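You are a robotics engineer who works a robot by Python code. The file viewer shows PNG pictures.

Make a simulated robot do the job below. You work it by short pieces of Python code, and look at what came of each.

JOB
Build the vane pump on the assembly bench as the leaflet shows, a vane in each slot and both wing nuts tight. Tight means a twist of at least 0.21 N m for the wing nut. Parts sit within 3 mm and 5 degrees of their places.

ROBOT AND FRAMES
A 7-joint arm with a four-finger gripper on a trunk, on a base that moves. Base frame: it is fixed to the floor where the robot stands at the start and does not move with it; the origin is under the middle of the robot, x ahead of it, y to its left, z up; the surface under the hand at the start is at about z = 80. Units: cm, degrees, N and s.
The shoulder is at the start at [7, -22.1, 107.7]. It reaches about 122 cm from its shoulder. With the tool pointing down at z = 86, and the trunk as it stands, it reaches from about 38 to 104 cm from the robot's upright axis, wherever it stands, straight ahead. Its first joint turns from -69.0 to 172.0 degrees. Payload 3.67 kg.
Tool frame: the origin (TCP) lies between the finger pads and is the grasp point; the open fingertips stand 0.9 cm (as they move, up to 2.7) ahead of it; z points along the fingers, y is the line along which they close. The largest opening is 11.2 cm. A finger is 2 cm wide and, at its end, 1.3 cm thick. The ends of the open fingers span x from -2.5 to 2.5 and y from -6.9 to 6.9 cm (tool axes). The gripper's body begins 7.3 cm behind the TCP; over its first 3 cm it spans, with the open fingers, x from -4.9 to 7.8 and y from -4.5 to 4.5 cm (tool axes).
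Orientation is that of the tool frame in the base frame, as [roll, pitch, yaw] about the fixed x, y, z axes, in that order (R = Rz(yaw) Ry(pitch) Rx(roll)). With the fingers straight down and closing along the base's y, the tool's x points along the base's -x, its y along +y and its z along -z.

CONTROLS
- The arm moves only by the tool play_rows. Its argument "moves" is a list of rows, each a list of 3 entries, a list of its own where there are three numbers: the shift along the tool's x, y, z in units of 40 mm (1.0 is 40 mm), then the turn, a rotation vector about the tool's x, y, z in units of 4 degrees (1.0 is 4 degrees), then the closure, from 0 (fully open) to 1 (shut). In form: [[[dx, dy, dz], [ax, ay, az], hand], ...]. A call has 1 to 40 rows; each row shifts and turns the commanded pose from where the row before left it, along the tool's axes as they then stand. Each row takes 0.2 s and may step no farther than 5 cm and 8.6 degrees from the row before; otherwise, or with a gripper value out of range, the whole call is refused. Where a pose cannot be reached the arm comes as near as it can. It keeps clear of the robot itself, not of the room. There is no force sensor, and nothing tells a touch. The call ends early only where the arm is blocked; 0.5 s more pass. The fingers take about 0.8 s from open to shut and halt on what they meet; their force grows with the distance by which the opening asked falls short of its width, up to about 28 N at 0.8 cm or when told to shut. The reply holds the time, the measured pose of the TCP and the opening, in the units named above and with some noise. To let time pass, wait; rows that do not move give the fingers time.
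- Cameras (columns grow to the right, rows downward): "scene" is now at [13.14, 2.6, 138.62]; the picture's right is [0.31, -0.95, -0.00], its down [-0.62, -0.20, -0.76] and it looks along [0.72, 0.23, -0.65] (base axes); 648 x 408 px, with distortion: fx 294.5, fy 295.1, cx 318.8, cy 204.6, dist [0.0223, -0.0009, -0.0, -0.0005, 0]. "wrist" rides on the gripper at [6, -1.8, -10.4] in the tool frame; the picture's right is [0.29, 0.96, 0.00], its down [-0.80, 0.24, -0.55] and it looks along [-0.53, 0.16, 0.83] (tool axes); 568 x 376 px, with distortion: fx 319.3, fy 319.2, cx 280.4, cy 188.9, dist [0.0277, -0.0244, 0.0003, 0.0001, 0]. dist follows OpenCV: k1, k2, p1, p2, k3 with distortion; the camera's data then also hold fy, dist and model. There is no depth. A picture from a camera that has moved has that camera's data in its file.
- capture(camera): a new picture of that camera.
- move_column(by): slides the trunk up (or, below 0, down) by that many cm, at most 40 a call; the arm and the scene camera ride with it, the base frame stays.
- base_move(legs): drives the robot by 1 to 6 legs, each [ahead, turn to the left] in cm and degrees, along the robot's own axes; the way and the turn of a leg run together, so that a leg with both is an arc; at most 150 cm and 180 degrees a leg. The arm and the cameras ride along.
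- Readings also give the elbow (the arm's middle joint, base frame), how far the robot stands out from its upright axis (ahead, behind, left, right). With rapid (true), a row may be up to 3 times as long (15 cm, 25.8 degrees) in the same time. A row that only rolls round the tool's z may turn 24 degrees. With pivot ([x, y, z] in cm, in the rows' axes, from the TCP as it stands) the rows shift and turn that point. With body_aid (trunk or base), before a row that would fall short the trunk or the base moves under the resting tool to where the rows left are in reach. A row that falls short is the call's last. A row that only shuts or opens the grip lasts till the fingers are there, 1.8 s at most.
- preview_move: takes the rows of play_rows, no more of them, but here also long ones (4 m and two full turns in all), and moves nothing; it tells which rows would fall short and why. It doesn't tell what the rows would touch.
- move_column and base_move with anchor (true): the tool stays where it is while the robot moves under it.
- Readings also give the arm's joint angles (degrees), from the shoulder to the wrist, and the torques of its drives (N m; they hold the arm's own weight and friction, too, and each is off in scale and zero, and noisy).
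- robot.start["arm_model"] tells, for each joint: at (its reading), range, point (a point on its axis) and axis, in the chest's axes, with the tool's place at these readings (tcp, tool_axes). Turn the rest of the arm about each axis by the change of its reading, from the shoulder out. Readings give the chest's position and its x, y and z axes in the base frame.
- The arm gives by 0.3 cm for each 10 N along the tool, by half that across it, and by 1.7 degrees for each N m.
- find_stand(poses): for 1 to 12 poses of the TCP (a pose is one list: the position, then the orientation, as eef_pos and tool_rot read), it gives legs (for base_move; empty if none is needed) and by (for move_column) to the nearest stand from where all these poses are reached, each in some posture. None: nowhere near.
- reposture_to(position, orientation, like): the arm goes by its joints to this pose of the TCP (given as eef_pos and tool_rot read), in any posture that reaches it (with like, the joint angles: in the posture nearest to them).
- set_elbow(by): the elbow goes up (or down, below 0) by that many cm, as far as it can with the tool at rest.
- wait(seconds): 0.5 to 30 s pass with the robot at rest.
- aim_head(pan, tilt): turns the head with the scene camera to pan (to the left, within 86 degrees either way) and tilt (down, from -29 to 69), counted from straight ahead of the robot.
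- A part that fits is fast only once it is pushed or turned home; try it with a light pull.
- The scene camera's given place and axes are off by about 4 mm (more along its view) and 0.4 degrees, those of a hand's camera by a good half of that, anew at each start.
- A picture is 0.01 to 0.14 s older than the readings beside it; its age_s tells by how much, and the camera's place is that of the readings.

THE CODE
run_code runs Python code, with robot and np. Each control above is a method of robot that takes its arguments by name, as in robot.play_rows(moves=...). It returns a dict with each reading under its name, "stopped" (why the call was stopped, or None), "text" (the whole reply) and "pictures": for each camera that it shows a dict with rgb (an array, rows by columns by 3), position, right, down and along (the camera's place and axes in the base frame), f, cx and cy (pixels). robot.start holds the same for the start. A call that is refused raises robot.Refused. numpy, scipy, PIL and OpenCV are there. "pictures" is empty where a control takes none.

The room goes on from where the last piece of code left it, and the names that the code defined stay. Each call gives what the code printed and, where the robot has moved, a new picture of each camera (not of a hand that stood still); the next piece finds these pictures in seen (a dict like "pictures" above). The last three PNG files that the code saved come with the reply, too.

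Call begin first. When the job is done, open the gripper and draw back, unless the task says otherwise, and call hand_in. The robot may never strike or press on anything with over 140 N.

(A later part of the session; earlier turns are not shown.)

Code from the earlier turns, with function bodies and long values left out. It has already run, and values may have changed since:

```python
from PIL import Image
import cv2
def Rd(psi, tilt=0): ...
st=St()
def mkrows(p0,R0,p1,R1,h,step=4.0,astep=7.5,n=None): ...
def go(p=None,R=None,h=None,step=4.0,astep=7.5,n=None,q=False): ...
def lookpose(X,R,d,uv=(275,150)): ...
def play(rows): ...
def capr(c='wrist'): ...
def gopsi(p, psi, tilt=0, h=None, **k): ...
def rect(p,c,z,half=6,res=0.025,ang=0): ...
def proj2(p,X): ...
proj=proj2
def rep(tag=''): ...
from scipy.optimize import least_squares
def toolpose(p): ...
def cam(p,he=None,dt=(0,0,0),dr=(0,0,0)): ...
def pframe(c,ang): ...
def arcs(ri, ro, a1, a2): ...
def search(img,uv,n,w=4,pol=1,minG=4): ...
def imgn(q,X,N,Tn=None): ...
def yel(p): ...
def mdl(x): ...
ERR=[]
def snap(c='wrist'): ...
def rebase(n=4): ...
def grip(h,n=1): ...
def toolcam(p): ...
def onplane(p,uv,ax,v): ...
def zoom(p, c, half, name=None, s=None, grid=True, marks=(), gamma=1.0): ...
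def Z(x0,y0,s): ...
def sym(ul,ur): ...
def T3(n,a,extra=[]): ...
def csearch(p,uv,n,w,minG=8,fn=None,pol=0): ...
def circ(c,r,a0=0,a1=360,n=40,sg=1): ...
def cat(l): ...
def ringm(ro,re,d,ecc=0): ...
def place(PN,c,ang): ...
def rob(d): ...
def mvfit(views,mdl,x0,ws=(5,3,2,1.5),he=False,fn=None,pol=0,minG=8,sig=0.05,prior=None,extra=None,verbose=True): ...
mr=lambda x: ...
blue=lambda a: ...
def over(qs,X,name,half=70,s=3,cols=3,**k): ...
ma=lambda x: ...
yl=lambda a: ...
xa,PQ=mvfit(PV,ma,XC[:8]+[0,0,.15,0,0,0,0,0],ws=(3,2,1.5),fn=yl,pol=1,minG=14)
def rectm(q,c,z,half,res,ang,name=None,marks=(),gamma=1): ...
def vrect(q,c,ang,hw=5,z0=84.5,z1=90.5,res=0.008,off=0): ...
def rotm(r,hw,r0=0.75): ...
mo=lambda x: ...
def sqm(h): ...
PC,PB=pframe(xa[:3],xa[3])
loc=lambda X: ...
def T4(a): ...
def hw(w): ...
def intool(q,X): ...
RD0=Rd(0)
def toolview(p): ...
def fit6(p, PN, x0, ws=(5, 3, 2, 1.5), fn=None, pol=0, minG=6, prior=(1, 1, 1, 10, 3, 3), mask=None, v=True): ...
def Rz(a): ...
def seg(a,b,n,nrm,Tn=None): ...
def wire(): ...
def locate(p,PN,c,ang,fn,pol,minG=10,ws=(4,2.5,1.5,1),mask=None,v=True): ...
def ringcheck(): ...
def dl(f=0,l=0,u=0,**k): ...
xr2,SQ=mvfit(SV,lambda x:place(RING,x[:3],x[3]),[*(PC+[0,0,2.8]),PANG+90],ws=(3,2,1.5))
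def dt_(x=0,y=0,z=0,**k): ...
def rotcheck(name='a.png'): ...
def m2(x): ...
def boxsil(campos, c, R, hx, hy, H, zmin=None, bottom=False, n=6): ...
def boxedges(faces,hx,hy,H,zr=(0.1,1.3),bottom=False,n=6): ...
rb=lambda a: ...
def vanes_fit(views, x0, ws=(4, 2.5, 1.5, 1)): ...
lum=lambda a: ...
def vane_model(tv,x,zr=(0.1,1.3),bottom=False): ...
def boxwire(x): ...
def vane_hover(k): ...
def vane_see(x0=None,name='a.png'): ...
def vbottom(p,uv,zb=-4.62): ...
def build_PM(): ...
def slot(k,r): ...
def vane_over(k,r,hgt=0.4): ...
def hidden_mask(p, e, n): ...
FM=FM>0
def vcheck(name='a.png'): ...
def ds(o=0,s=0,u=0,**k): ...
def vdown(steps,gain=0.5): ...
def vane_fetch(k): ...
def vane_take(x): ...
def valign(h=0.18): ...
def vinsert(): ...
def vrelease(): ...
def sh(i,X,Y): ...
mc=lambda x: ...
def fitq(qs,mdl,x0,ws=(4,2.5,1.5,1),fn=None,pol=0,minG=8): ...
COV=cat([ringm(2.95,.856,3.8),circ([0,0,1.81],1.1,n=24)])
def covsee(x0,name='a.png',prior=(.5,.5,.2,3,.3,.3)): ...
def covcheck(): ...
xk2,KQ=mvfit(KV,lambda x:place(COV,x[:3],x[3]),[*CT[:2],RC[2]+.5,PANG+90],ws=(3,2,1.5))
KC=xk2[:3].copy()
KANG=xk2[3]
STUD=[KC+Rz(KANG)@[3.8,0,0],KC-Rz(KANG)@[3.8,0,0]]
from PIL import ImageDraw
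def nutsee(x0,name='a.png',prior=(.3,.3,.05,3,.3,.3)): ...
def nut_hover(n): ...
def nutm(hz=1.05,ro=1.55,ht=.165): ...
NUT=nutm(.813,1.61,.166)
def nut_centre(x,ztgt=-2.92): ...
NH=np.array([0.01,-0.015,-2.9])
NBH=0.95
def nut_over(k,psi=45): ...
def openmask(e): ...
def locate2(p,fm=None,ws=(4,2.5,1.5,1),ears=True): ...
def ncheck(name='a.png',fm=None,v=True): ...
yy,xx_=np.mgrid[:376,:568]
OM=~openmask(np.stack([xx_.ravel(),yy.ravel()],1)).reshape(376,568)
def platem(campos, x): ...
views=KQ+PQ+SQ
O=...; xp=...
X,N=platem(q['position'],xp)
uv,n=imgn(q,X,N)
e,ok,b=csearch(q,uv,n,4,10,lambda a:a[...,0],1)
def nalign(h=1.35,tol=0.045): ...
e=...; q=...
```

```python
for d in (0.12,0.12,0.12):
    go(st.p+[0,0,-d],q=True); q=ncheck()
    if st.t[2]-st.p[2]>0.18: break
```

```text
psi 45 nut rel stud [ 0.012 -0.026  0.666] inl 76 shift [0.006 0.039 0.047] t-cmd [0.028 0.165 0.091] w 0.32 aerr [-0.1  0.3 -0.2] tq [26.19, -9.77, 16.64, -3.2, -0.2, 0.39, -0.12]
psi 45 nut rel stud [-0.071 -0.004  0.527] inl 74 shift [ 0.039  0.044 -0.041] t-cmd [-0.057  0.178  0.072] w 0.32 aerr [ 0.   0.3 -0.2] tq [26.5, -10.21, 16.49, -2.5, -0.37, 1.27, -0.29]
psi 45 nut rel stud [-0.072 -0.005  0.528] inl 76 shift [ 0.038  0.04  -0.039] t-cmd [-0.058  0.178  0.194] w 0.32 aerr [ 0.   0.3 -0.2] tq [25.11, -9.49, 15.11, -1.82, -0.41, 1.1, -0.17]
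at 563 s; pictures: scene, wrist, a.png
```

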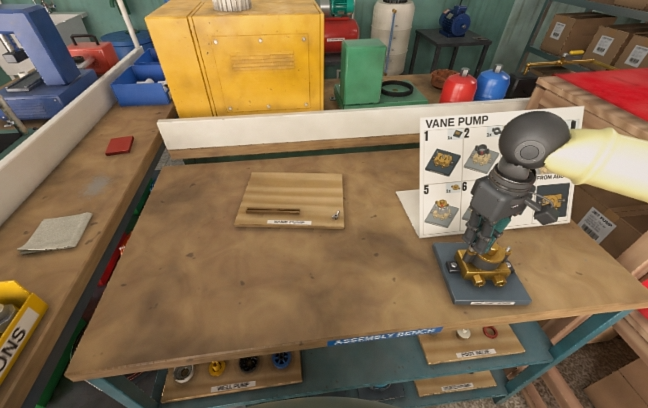

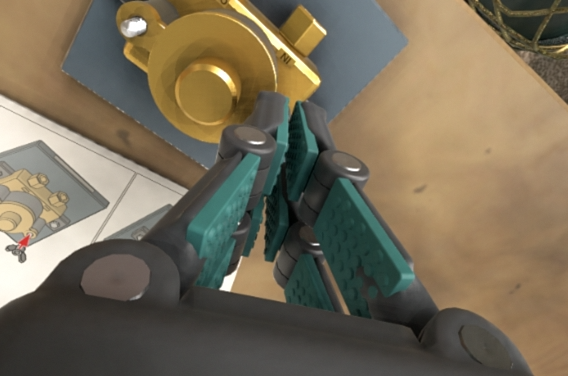

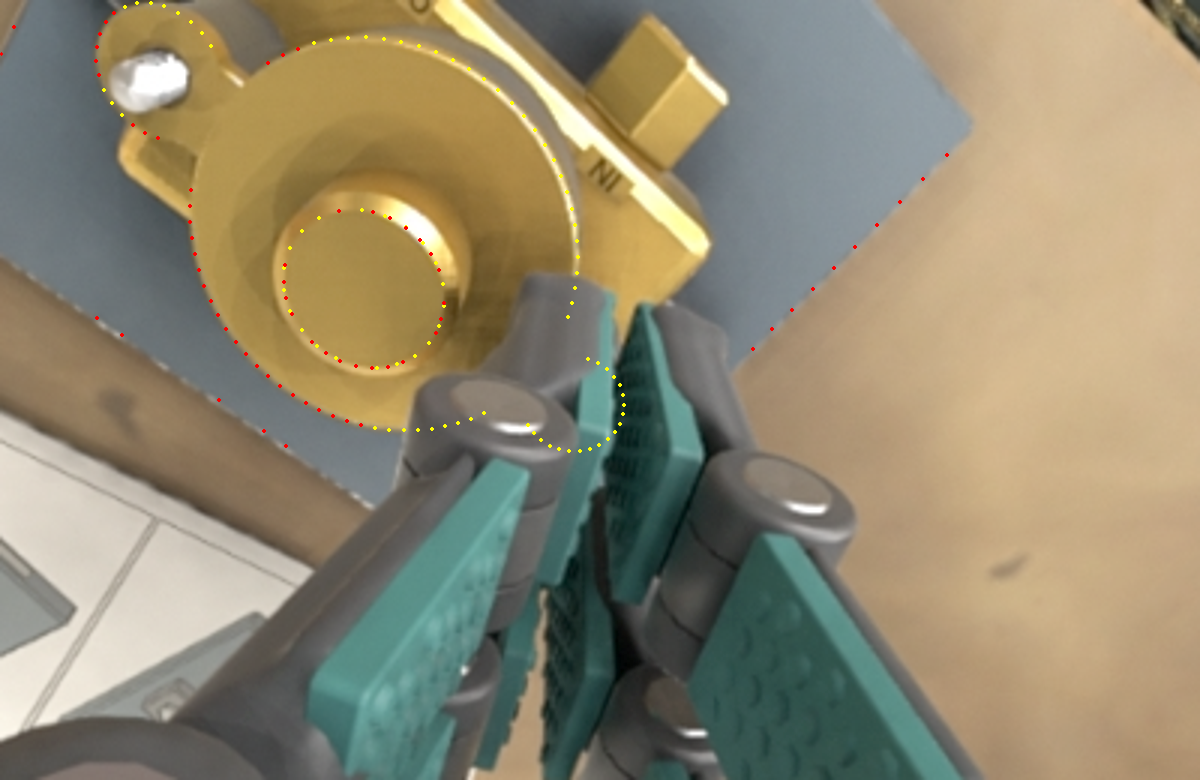

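```python
def turn(dpsi,dz=0,astep=8,pivot=(0,0,0),h=None):
    # roll about the vertical through a point given in the z-up tool frame
    n=int(np.ceil(abs(dpsi)/astep)); pv_=np.array(pivot,float); C=st.p+st.R@RD0.T@pv_; rows=[]; p0,R0=st.p.copy(),st.R.copy(); h=st.h if h is None else h
    for i in range(1,n+1):
        R1=Rz(dpsi*i/n)@st.R; p1=C-R1@RD0.T@pv_+[0,0,dz*i/n]; rows+=mkrows(p0,R0,p1,R1,h,n=1); p0,R0=p1,R1
    r=play(rows); st.p,st.R,st.h=p0,R0,h; st.psi+=dpsi; return r
go(st.p+[0.03,0,0],q=True)
for i in range(2):
    turn(-30,-0.01); q=ncheck()
```

```text
psi 15 nut rel stud [-0.073  0.029  0.505] inl 67 shift [-0.002  0.049 -0.047] t-cmd [-0.079  0.205  0.181] w 0.32 aerr [0.2 0.4 0.1] tq [25.67, -9.58, 15.65, -3.4, -0.7, 1.54, -0.13]
psi -15 nut rel stud [-0.106  0.095  0.557] inl 51 shift [0.048 0.074 0.07 ] t-cmd [-0.115  0.273  0.243] w 0.32 aerr [0.3 0.2 0.2] tq [25.3, -9.8, 15.59, -2.27, -0.9, 1.63, -0.17]
at 566 s; pictures: scene, wrist, a.png
```

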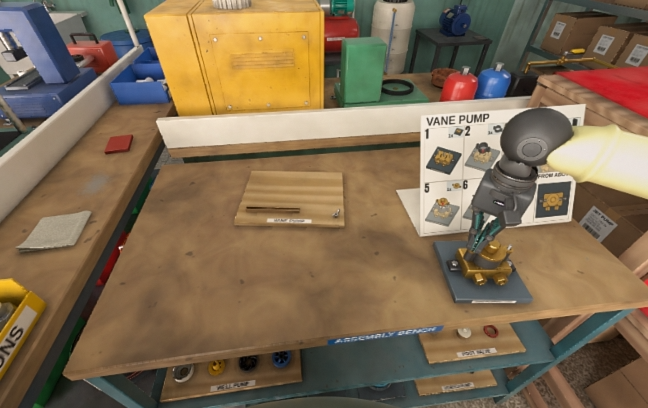

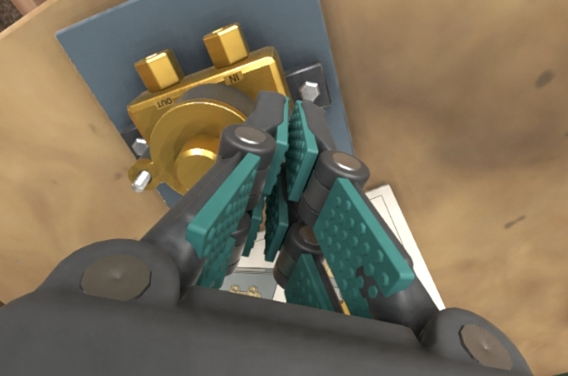

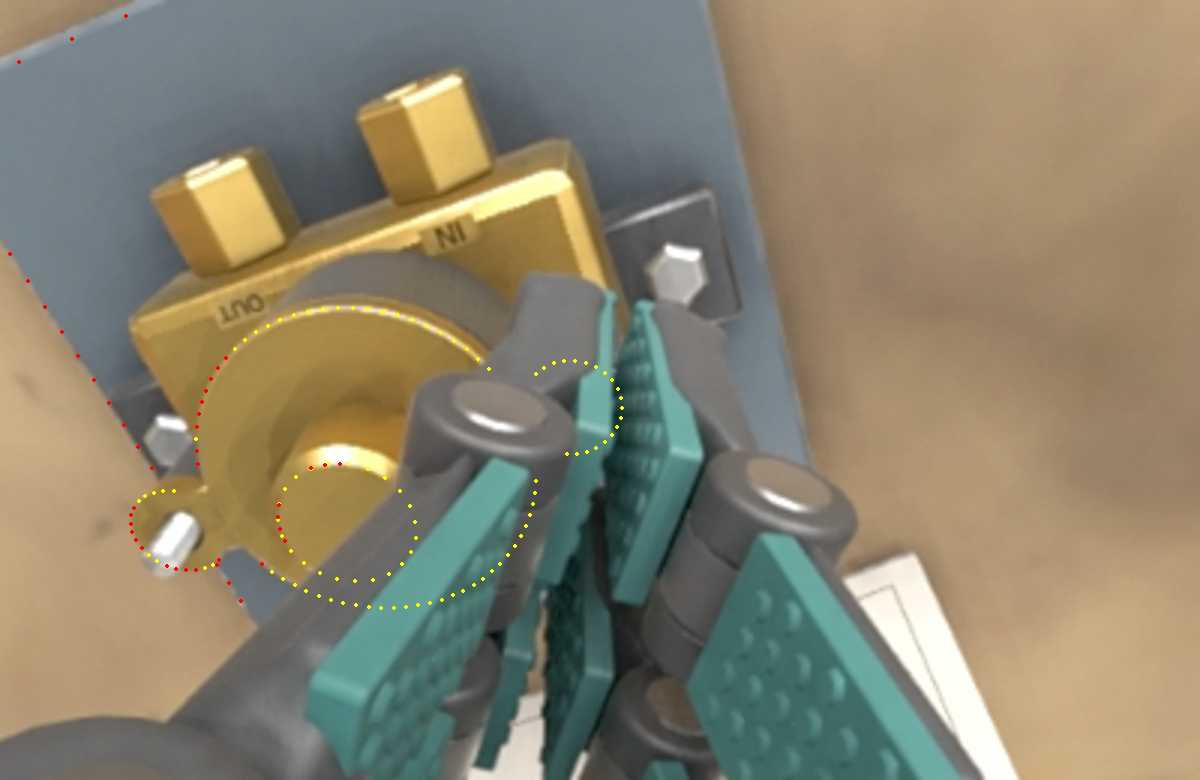

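```python
for d in (0.22,0.15,0.15):
    go(st.p+[0,0,d],q=True); q=ncheck()
```

```text
psi -15 nut rel stud [-0.103  0.093  0.556] inl 48 shift [0.052 0.067 0.07 ] t-cmd [-0.112  0.271  0.022] w 0.32 aerr [0.3 0.2 0.2] tq [26.14, -12.13, 17.63, -4.41, -0.68, 1.8, 0.01]
psi -15 nut rel stud [-0.113  0.101  0.574] inl 49 shift [0.043 0.077 0.083] t-cmd [-0.121  0.28  -0.11 ] w 0.32 aerr [0.2 0.2 0.2] tq [28.75, -11.18, 18.37, -4.48, -0.69, 1.82, -0.16]
psi -15 nut rel stud [-0.115  0.096  0.578] inl 50 shift [-0.038  0.046  0.092] t-cmd [-0.117  0.273 -0.257] w 0.32 aerr [0.3 0.3 0.2] tq [30.91, -10.69, 22.14, -4.71, -1.01, 1.8, -0.26]
at 569 s; pictures: scene, wrist, a.png
```

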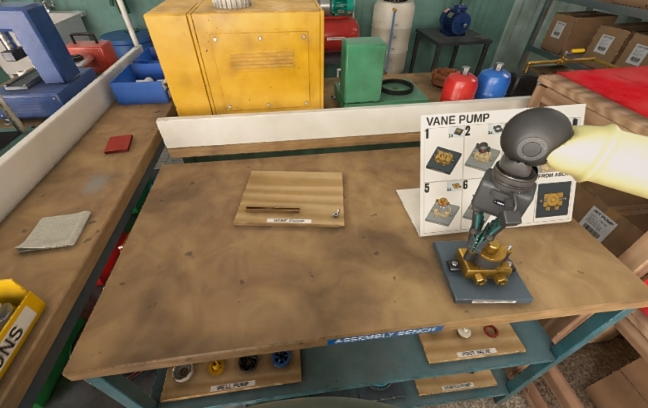

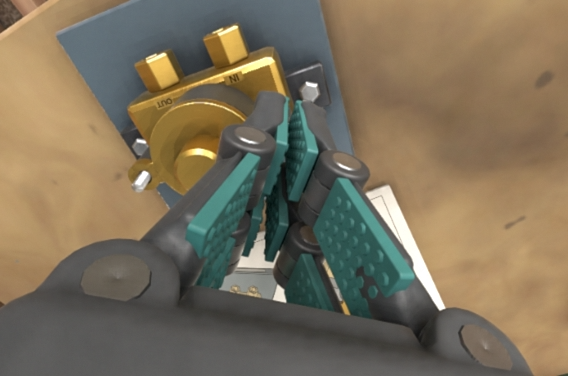

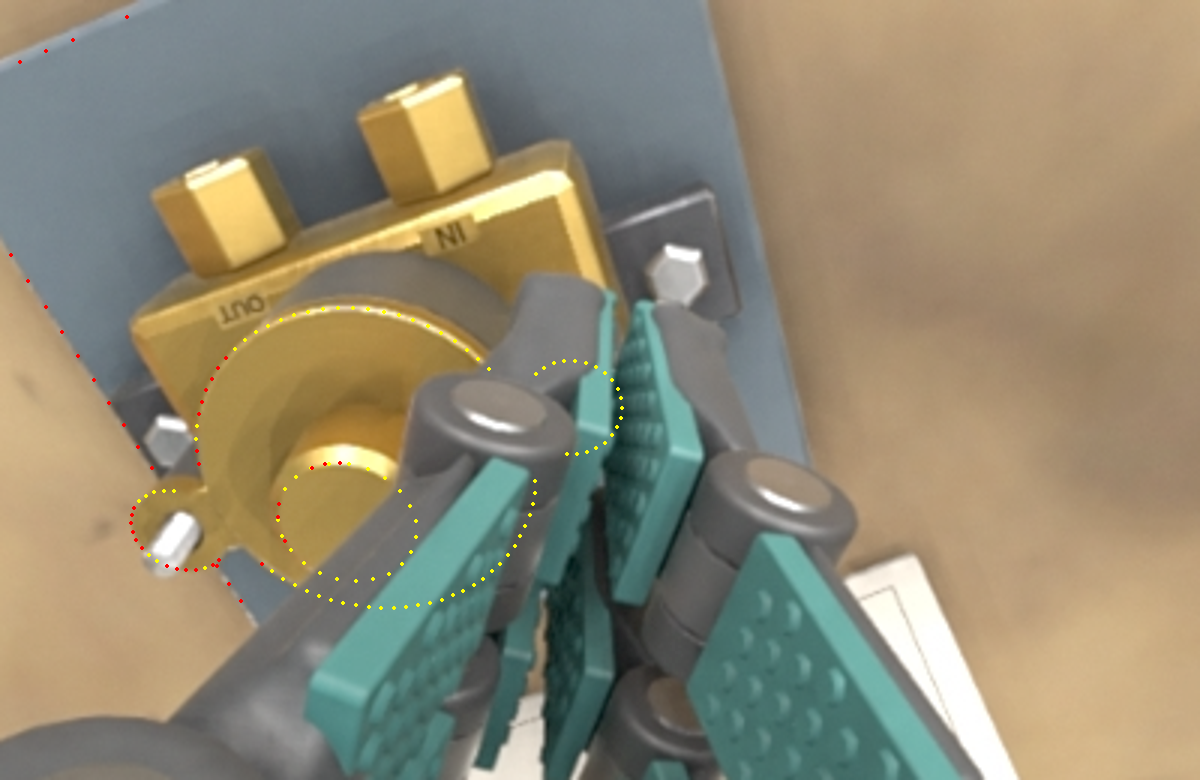

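```python
go(st.p+[-0.08,0.08,-0.27],q=True); q=ncheck()
grip(hw(1.0)); grip(hw(1.6)); go(st.p+[0,0,2.0],step=1,q=True); grip(hw(7))
def nutlook(k,z0,a0,name='b.png',fm=None):
    p=snap(); q,X,x=locate2(p,FM7 if fm is None else fm)
    S=STUD[k]
    xn,Xn,inl=fit6(q,NUT2,[S[0],S[1],S[2]+z0,a0,0,0],ws=(5,3,2,1.2),fn=blue,pol=-1,minG=6,prior=(.02,.02,.3,10,.05,.05),v=False)
    print('nut hub top above cover %.3f'%(xn[2]-S[2]),'angle %.1f'%xn[3],'xy',xn[:2]-S[:2],'inl',inl.sum(),len(X))
    zoom(p,proj(q,xn[:3])[0],60,name,8,marks=[(proj(q,Xn),'yellow'),(proj(q,Xn[inl]),'red')],gamma=.8); return q,xn
NUT2=(np.delete(NUT[0],range(20,36),0),np.delete(NUT[1],range(20,36),0))
FM7=np.zeros((376,568),np.uint8); cv2.fillPoly(FM7,[np.array([(0,290),(75,235),(80,90),(135,85),(175,60),(213,70),(200,150),(175,250),(190,285),(345,305),(325,205),(352,150),(375,118),(410,135),(480,195),(470,305),(568,330),(568,376),(0,376)])],1); FM7=FM7>0
q,xn=nutlook(0,1.5,-15)
```

```text
psi -15 nut rel stud [-0.108  0.096  0.57 ] inl 52 shift [-0.029  0.05   0.085] t-cmd [-0.029  0.199  0.005] w 0.32 aerr [0.2 0.3 0.1] tq [28.48, -10.92, 18.58, -3.36, -0.64, 1.28, -0.32]
nut hub top above cover 1.256 angle -15.1 xy [-0.014  0.04 ] inl 35 69
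zoom b.png x0,y0,s= 216 68 8
at 573 s; pictures: scene, wrist, a.png, b.png
```

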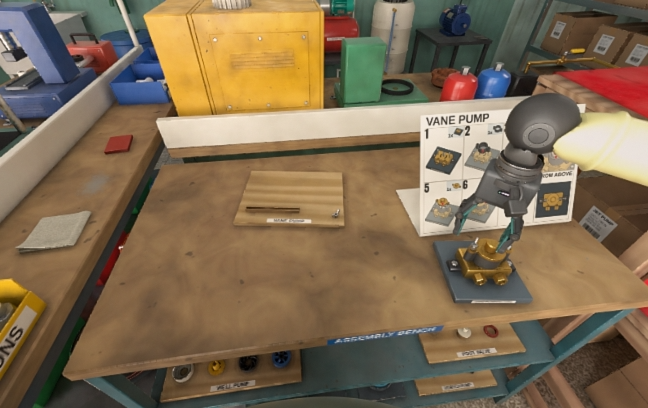

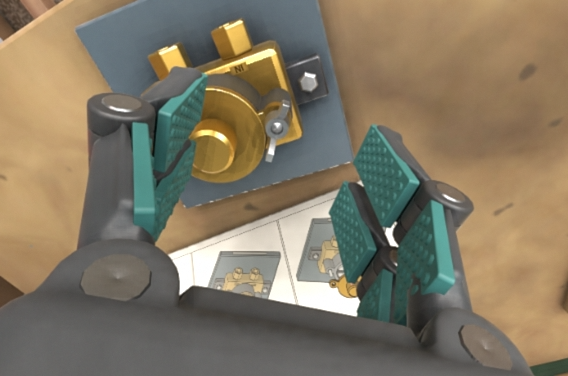

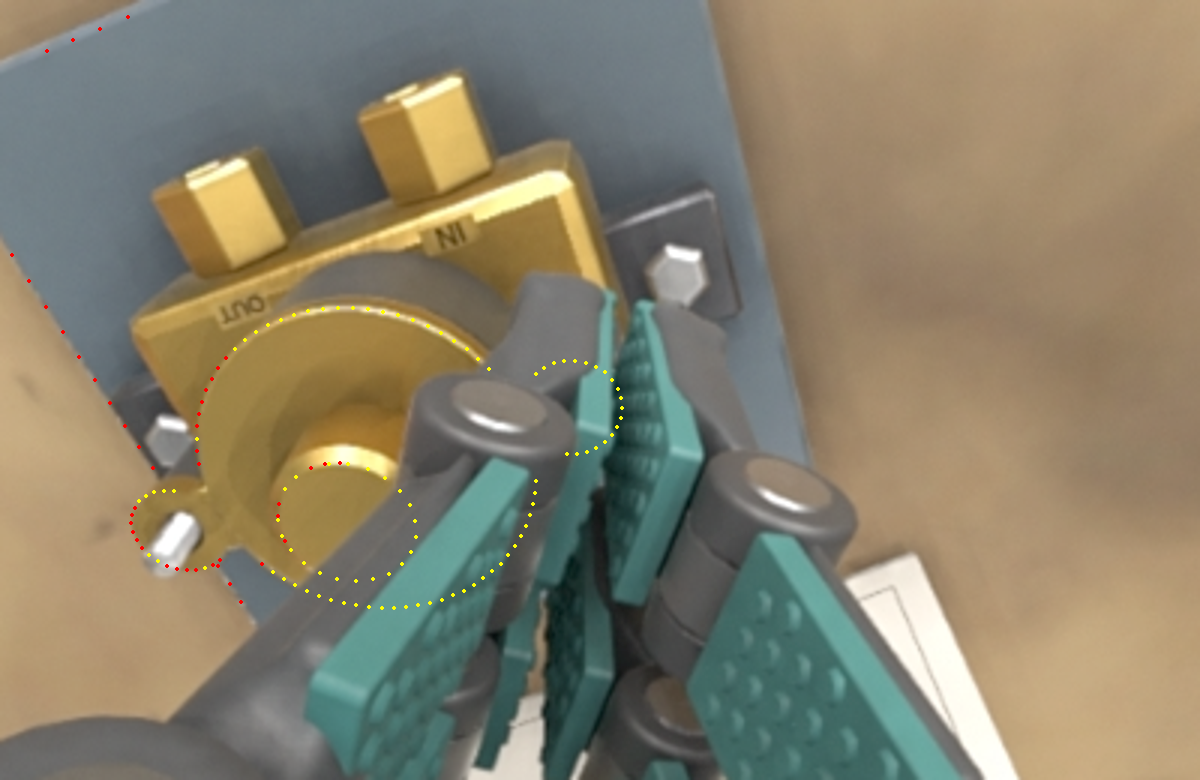

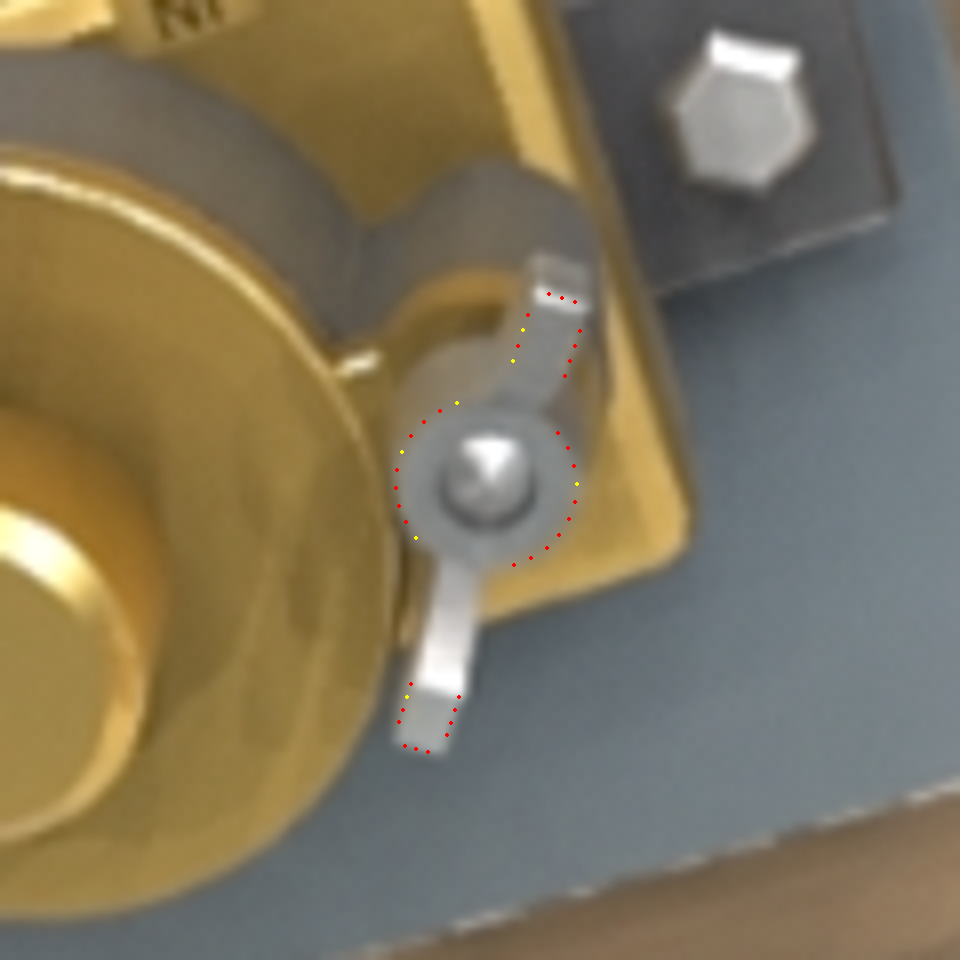

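```python
def sideview(k,ang,z0,psi=-55,tilt=30,name='a.png'):
    go([*st.p[:2],max(st.p[2],97)],h=0,q=True)
    R=Rd(psi,tilt);P=lookpose(STUD[k]+[0,0,.5],R,19.5,(275,150))
    gopsi([P[0],P[1],98],psi)
    r=robot.preview_move(moves=mkrows(st.p,st.R,P,R,st.h)); print(P,r['text'])
    if 'every row' not in r['text']: return
    go(P,R,q=True); p=snap(); q,X,x=locate2(p,OM,ws=(5,3,2,1.2)); S=STUD[k]
    xn,Xn,inl=fit6(q,NUT2,[S[0],S[1],S[2]+z0,ang,0,0],ws=(5,3,2,1.2),fn=blue,pol=-1,minG=6,prior=(.02,.02,.3,10,.05,.05),v=False)
    print('hub top %.3f'%(xn[2]-S[2]),'angle %.1f'%xn[3],xn[:2]-S[:2],inl.sum(),len(X),x[:3])
    d=S-q['position']; im=Image.fromarray(vrect(q,S,np.degrees(np.arctan2(d[1],d[0])),hw=2,z0=S[2]-1.5,z1=S[2]+3,res=.005)); dr=ImageDraw.Draw(im)
    el=-d[2]/np.hypot(d[0],d[1])
    for h,r_,c in [(0,.856,'red'),(0,.6,'cyan'),(xn[2]-S[2],.6,'lime')]:
        cy=(3-h)/.005; dr.ellipse([400-r_/.005,cy-r_*el/.005,400+r_/.005,cy+r_*el/.005],outline=c)
    im.save(name); zoom(p,proj(q,S)[0],50,'b.png',9,gamma=.8); return q
q=sideview(0,-15,1.3)
```

```text
[65.333  7.892 93.918] every row is in reach
hub top 1.247 angle -13.9 [-0.02  -0.019] 18 105 [0.023 0.09  0.063]
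zoom b.png x0,y0,s= 220 94 9
at 578 s; pictures: scene, wrist, a.png, b.png
```

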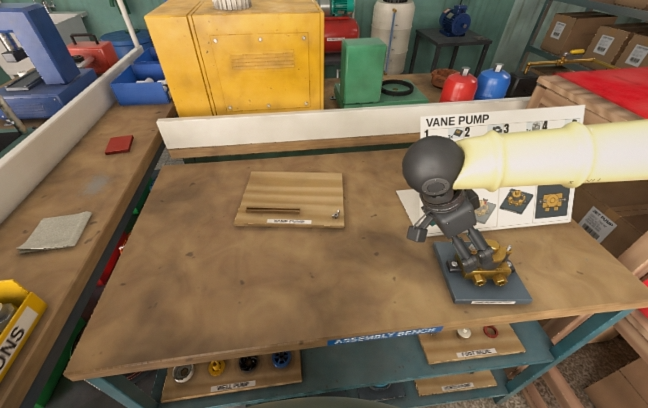

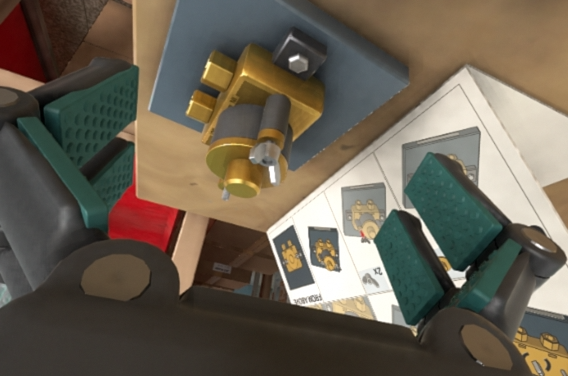

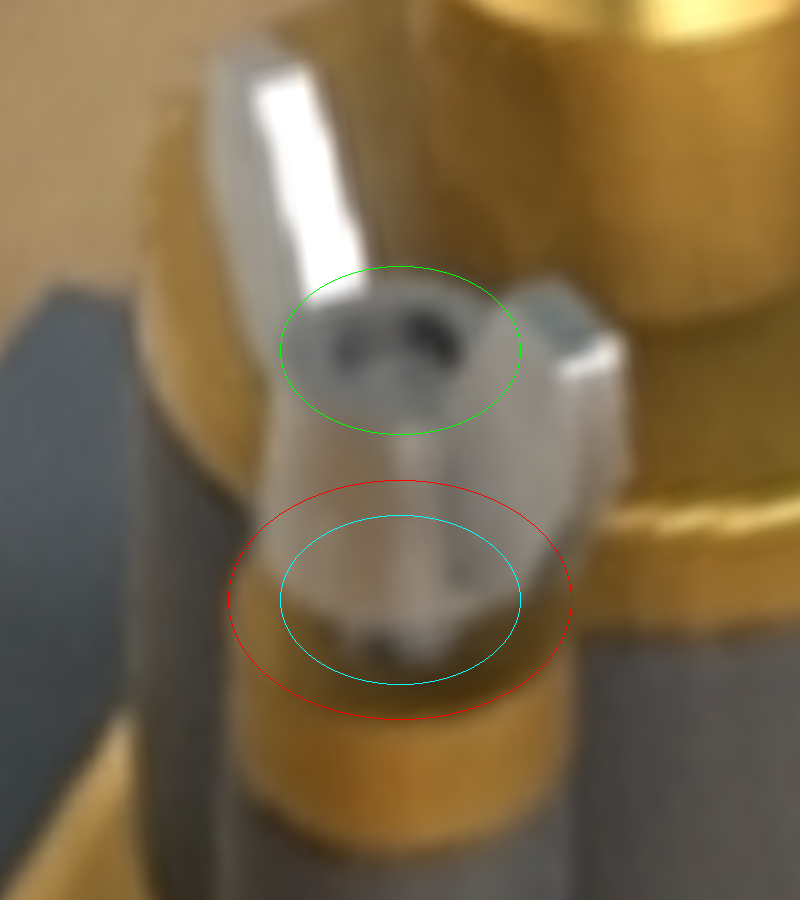

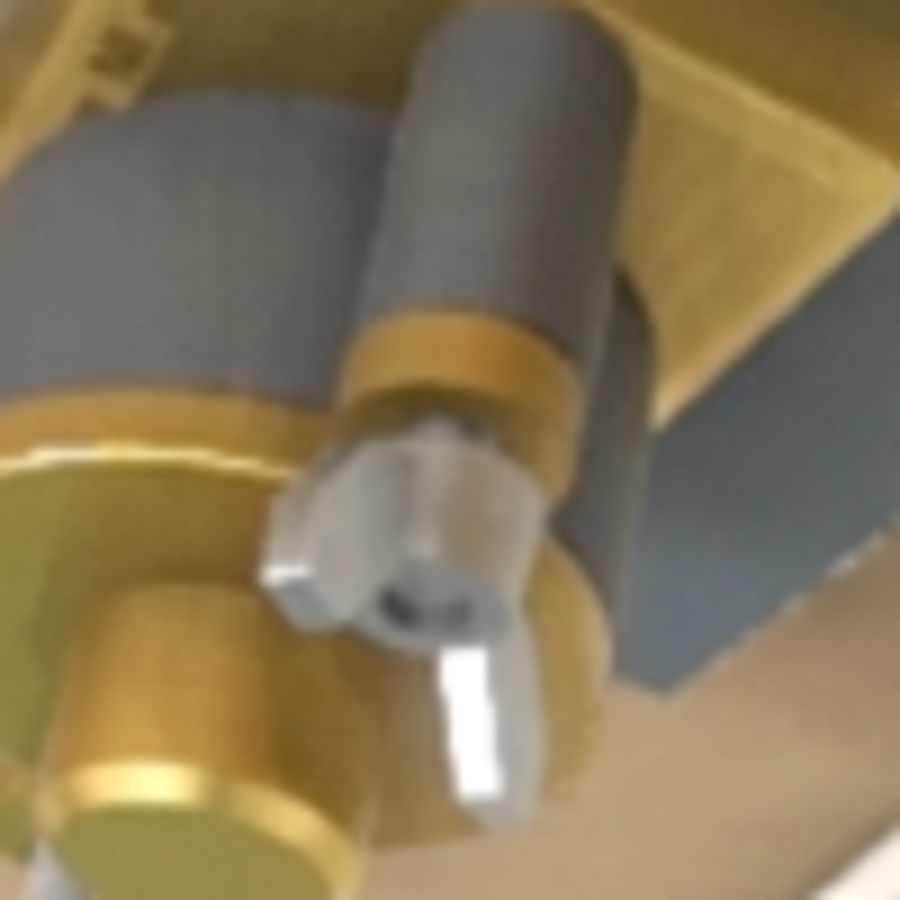

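```python
FM2=cv2.dilate(FM.astype(np.uint8),np.ones((9,41),np.uint8))>0
def tq7(n=4):
    v=[robot.wait(seconds=0.5) for i in range(n)]; st.r=v[-1]
    return np.mean([r['joint torques'][6] for r in v]),np.mean([r['width'] for r in v])
def roll(dpsi):
    n=int(np.ceil(abs(dpsi)/20)); play([[[0,0,0],[0,0,float(-dpsi/n/4)],float(st.h)]]*n); st.R=Rz(dpsi)@st.R; st.psi+=dpsi
class Nut: pass
N=Nut(); N.k=0; N.ang=-15.; N.z=1.25; N.s=0.75; N.log=[]; N.total=0
DEPTH=0.55
def pivot(): return np.array([N.s if N.k==0 else -N.s,-0.015,0])
def tcp_for(psi,lift=0): return STUD[N.k]-Rz(psi)@pivot()+[0,0,N.z+0.81-DEPTH+2.7+lift]
def where(fm=None,v=True):
    p=snap(); q,X,x=locate2(p,FM2 if fm is None else fm); t,R=q['T']; e=t+R@RD0.T@pivot()-STUD[N.k]
    e[2]=t[2]-tcp_for(0)[2]; st.e=e; st.t=t
    if v: print(' psi %.0f'%st.psi,'pivot err',e,'t-cmd',t-st.p,'inl',len(X),'w',p['w'])
    return q
OFF=np.array([0.0,0.15,0.0])   # true minus commanded, kept up to date from the pictures
def engage(psi):
    global OFF
    if abs(st.psi-psi)>0.01:
        if abs(st.R[2,2]+1)>1e-3: gopsi(st.p,st.psi)
        roll(psi-st.psi)
    go(tcp_for(psi,1.1)-OFF,Rd(psi),h=hw(1.5),step=2,q=True)
    for i in range(3):
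        where(); OFF=0.5*OFF+0.5*(st.t-st.p)
        if np.abs(st.e[:2]).max()<0.09: break
        go(st.p-np.r_[st.e[:2]*.8,0],q=True)
    go(st.p+[0,0,-st.e[2]],step=.4,q=True); return where()
def stroke(total,chunk=30,w=0.55,pitch=0.1,lim=0.12):
    grip(hw(w)); t0,w0=tq7(5); print(' base tq %.2f w %.2f'%(t0,w0)); done=0; out=[]
    while done<total-1e-6:
        d=min(chunk,total-done); turn(-d,-pitch*d/360,pivot=pivot()); done+=d; t,wd=tq7(3); out.append((done,round(t-t0,2),round(wd,2)))
        if wd>w0+0.12 or t-t0>lim+0.16: print(' RESISTS'); break
    print(' ',out); N.total+=done; N.z-=pitch*done/360; return done==total and wd<=w0+0.12
def disengage():
    grip(hw(1.3)); go(st.p+[0,0,1.6],step=.8,q=True); grip(hw(7)); q,xn=nutlook(N.k,N.z,st.psi+3)
    N.log.append((N.total,round(xn[2]-STUD[N.k][2],3),round(xn[3],1))); N.ang=xn[3]; return q,xn
go(st.p+[0,0,3],q=True); gopsi([*STUD[0][:2],97],-15)
q=engage(-15); zoom(q,(280,130),(120,100),'a.png',4);
```

```text
psi -15 pivot err [-0.028 -0.096  1.24 ] t-cmd [-0.028  0.052  0.14 ] inl 35 w 1.46
 psi -15 pivot err [-0.02  -0.043  1.217] t-cmd [-0.042  0.029  0.117] inl 39 w 1.46
 psi -15 pivot err [0.026 0.034 0.049] t-cmd [0.003 0.105 0.166] inl 39 w 1.46
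zoom a.png x0,y0,s= 160 30 4
at 585 s; pictures: scene, wrist, a.png
```

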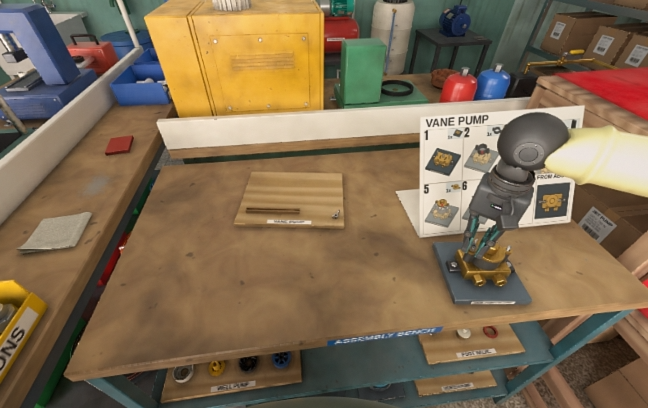

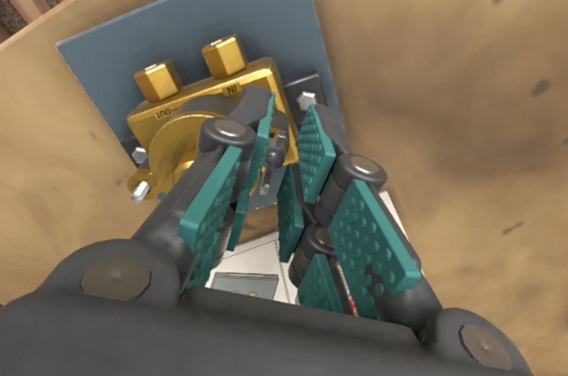

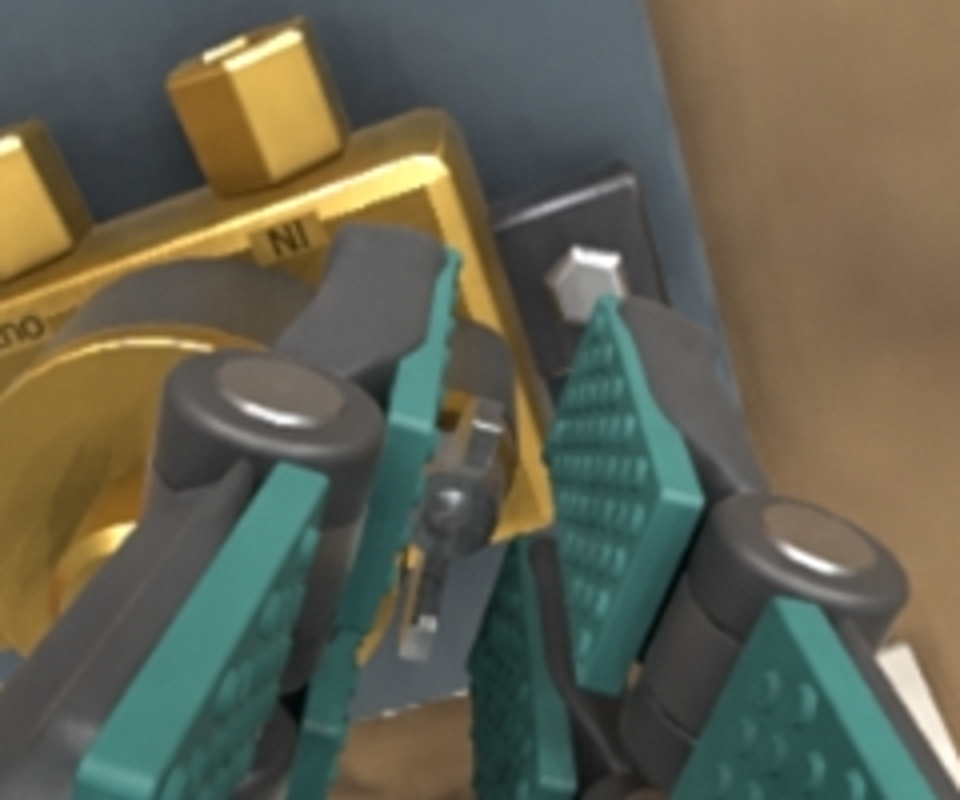

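```python
ok=stroke(150); where(); q,xn=disengage(); print(N.log)
```

```text
base tq -0.29 w 0.54
  [(30, np.float64(0.13), np.float64(0.56)), (60, np.float64(0.06), np.float64(0.56)), (90, np.float64(0.08), np.float64(0.56)), (120, np.float64(0.06), np.float64(0.45)), (150, np.float64(0.06), np.float64(0.53))]
 psi -165 pivot err [-0.007 -0.027 -0.1  ] t-cmd [-0.03   0.048  0.018] inl 36 w 0.53
nut hub top above cover 1.185 angle -162.1 xy [-0.009  0.022] inl 36 70
zoom b.png x0,y0,s= 211 84 8
[(150, np.float64(1.185), np.float64(-162.1))]
at 604 s; pictures: scene, wrist, b.png
```

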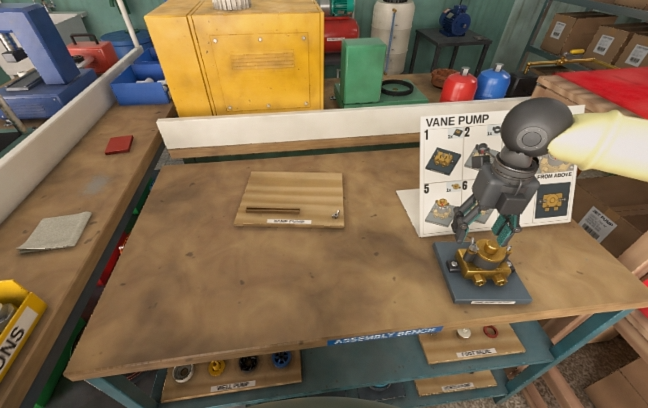

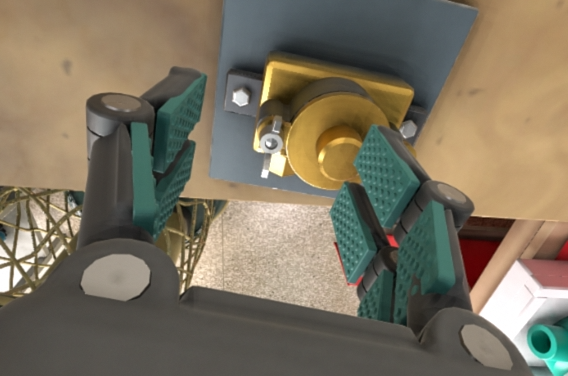

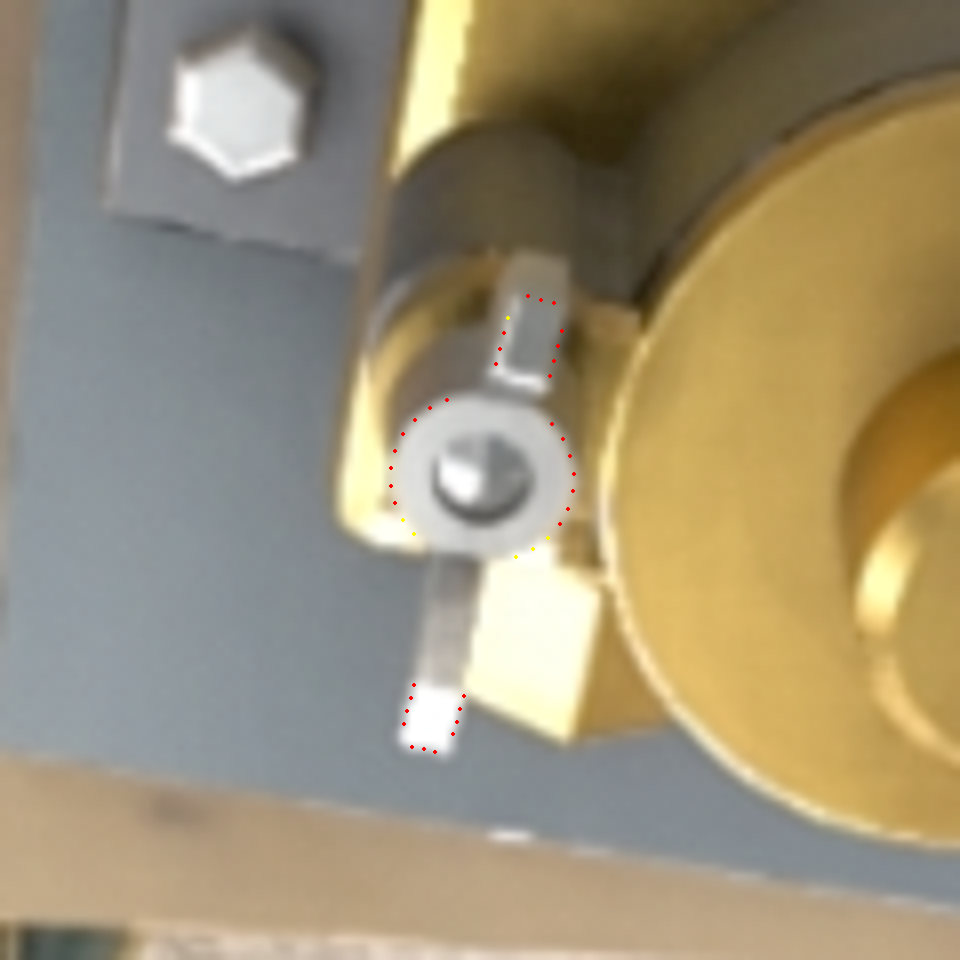

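```python
def cycle(total=183,chunk=30.5,pitch=0.1):
    a=(N.ang+25)%180-25   # start heading between -25 and 155
    if a>58: a-=180
    engage(a); tot=min(total,a+168)
    ok=stroke(tot,chunk,pitch=pitch); where()
    if ok:
        q,xn=disengage(); print(N.log[-1],'expected %.3f'%N.z); N.z=0.6*N.z+0.4*(xn[2]-STUD[N.k][2])
    return ok
for i in range(2):
    if not cycle(): break
```

```text
psi 18 pivot err [0.037 0.087 1.199] t-cmd [0.01  0.149 0.193] inl 61 w 1.48
 psi 18 pivot err [-0.003  0.116 -0.017] t-cmd [-0.03   0.178  0.176] inl 52 w 1.48
 base tq -0.20 w 0.60
  [(30.5, np.float64(0.02), np.float64(0.64)), (61.0, np.float64(-0.01), np.float64(0.63)), (91.5, np.float64(-0.02), np.float64(0.59)), (122.0, np.float64(-0.01), np.float64(0.59)), (152.5, np.float64(0.01), np.float64(0.6)), (183.0, np.float64(-0.06), np.float64(0.58))]
 psi -165 pivot err [ 0.017 -0.055 -0.052] t-cmd [-0.011  0.01   0.141] inl 41 w 0.58
nut hub top above cover 1.152 angle -161.1 xy [-0.005  0.012] inl 35 66
zoom b.png x0,y0,s= 211 87 8
(333.0, np.float64(1.152), np.float64(-161.1)) expected 1.157
 psi 19 pivot err [0.153 0.045 1.103] t-cmd [0.145 0.151 0.146] inl 61 w 1.49
 psi 19 pivot err [-0.025  0.016  1.158] t-cmd [0.089 0.158 0.202] inl 64 w 1.49
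 psi 19 pivot err [-0.064 -0.001  0.003] t-cmd [0.05  0.141 0.205] inl 56 w 1.49
 base tq -0.20 w 0.61
  [(30.5, np.float64(0.03), np.float64(0.61)), (61.0, np.float64(-0.04), np.float64(0.6)), (91.5, np.float64(0.07), np.float64(0.6)), (122.0, np.float64(0.04), np.float64(0.6)), (152.5, np.float64(0.07), np.float64(0.59)), (183.0, np.float64(0.16), np.float64(0.63))]
 psi -164 pivot err [-0.104 -0.198 -0.004] t-cmd [ 0.01  -0.056  0.198] inl 38 w 0.63
nut hub top above cover 1.086 angle -163.9 xy [-0.014  0.017] inl 38 76
zoom b.png x0,y0,s= 211 82 8
(516.0, np.float64(1.086), np.float64(-163.9)) expected 1.104
at 661 s; pictures: scene, wrist, b.png
```

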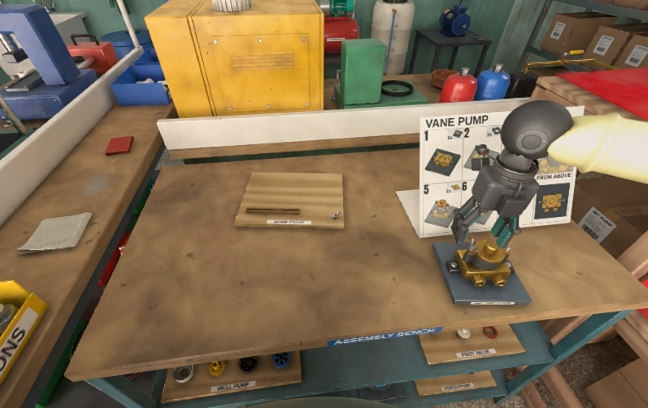

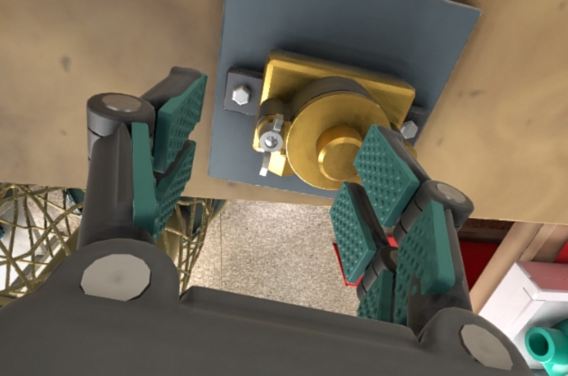

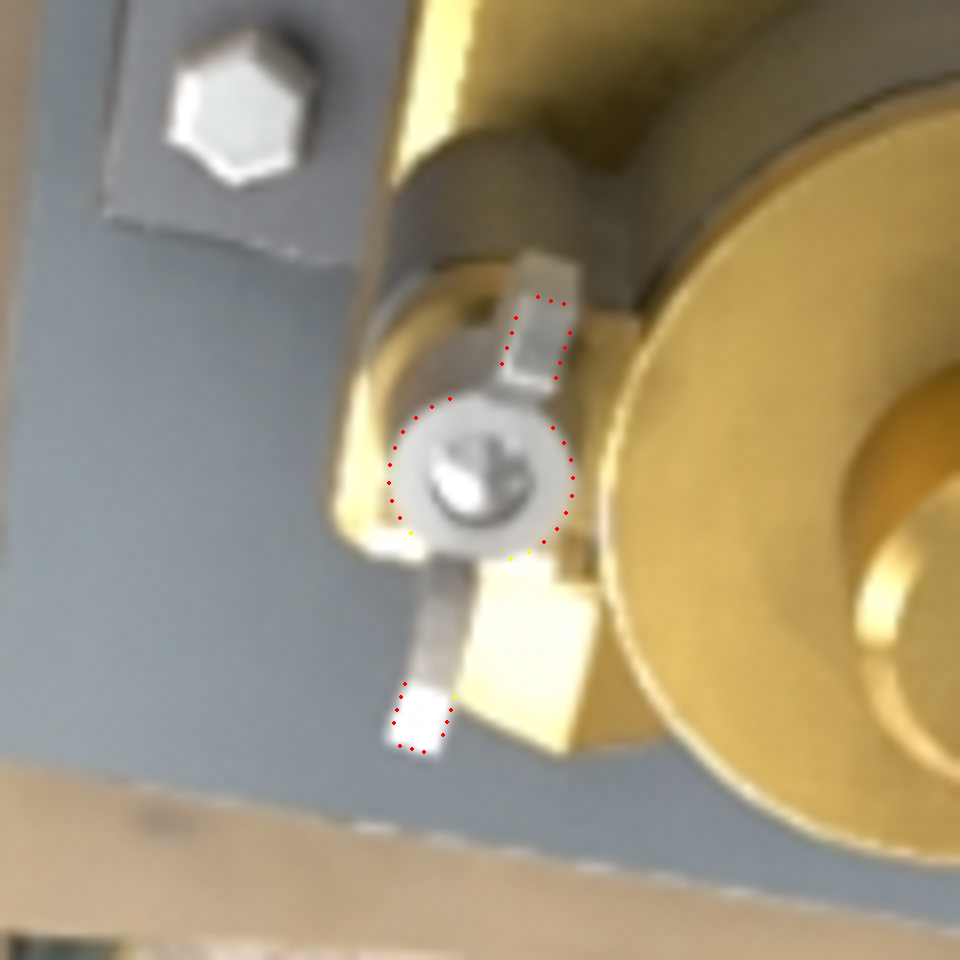

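```python
N.s=0.85
def stroke(total,chunk=30,w=0.55,pitch=0.1,lim=0.12):
    grip(hw(w)); t0,w0=tq7(5); print(' base tq %.2f w %.2f'%(t0,w0)); done=0; out=[]; res=False; st.t0,st.w0=t0,w0
    while done<total-1e-6:
        d=min(chunk,total-done); turn(-d,-pitch*d/360,pivot=pivot()); done+=d; N.total+=d; N.z-=pitch*d/360; t,wd=tq7(3)
        where(v=False); e=st.e; out.append('%d: tq %.2f w %.2f e %.2f,%.2f,%.2f'%(done,t-t0,wd,*e))
        if wd>w0+0.12 or t-t0>0.2: print(' RESISTS'); res=True; break
        if np.abs(e[:2]).max()>0.07: go(st.p-np.r_[0.5*np.clip(e[:2],-.15,.15),0],q=True)
    print('  ',' | '.join(out)); return not res
for i in range(2):
    if not cycle(chunk=23): break
```

```text
psi 16 pivot err [0.029 0.052 1.2  ] t-cmd [0.106 0.199 0.273] inl 53 w 1.41
 psi 16 pivot err [-0.001 -0.019 -0.017] t-cmd [0.076 0.129 0.256] inl 53 w 1.41
 base tq -0.24 w 0.50
   23: tq 0.06 w 0.57 e 0.07,-0.12,-0.13 | 46: tq 0.10 w 0.57 e -0.12,0.03,-0.03 | 69: tq 0.05 w 0.55 e 0.03,-0.11,-0.10 | 92: tq 0.02 w 0.48 e 0.04,0.04,-0.04 | 115: tq 0.03 w 0.49 e 0.01,-0.10,-0.08 | 138: tq 0.03 w 0.52 e -0.03,0.03,0.03 | 161: tq 0.04 w 0.48 e -0.11,0.04,0.14 | 183: tq 0.10 w 0.46 e -0.07,-0.05,-0.00
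 psi -167 pivot err [-0.073 -0.065 -0.01 ] t-cmd [-0.056 -0.052  0.263] inl 40 w 0.46
nut hub top above cover 1.037 angle -164.6 xy [-0.002  0.007] inl 38 68
zoom b.png x0,y0,s= 211 85 8
(699.0, np.float64(1.037), np.float64(-164.6)) expected 1.046
 psi 15 pivot err [-0.1   -0.21   1.101] t-cmd [-0.007 -0.038  0.225] inl 52 w 1.46
 psi 15 pivot err [-0.038 -0.03   1.159] t-cmd [-0.026 -0.025  0.282] inl 52 w 1.46
 psi 15 pivot err [0.031 0.058 0.032] t-cmd [0.044 0.063 0.314] inl 50 w 1.46
 base tq -0.18 w 0.52
   23: tq 0.02 w 0.57 e -0.00,0.01,0.06 | 46: tq 0.02 w 0.57 e -0.06,-0.09,-0.01 | 69: tq 0.01 w 0.57 e 0.02,0.09,0.14 | 92: tq -0.05 w 0.55 e 0.08,-0.12,0.03 | 115: tq 0.03 w 0.47 e 0.03,-0.08,-0.08 | 138: tq -0.02 w 0.57 e -0.02,-0.00,-0.04 | 161: tq 0.04 w 0.57 e -0.07,0.01,-0.08 | 183: tq 0.00 w 0.57 e -0.15,-0.03,-0.08
 psi -168 pivot err [-0.136 -0.022 -0.048] t-cmd [-0.166 -0.137  0.233] inl 40 w 0.57
nut hub top above cover 1.014 angle -165.8 xy [-0.005  0.009] inl 38 70
zoom b.png x0,y0,s= 212 88 8
(882.0, np.float64(1.014), np.float64(-165.8)) expected 0.992
at 739 s; pictures: scene, wrist, b.png
```

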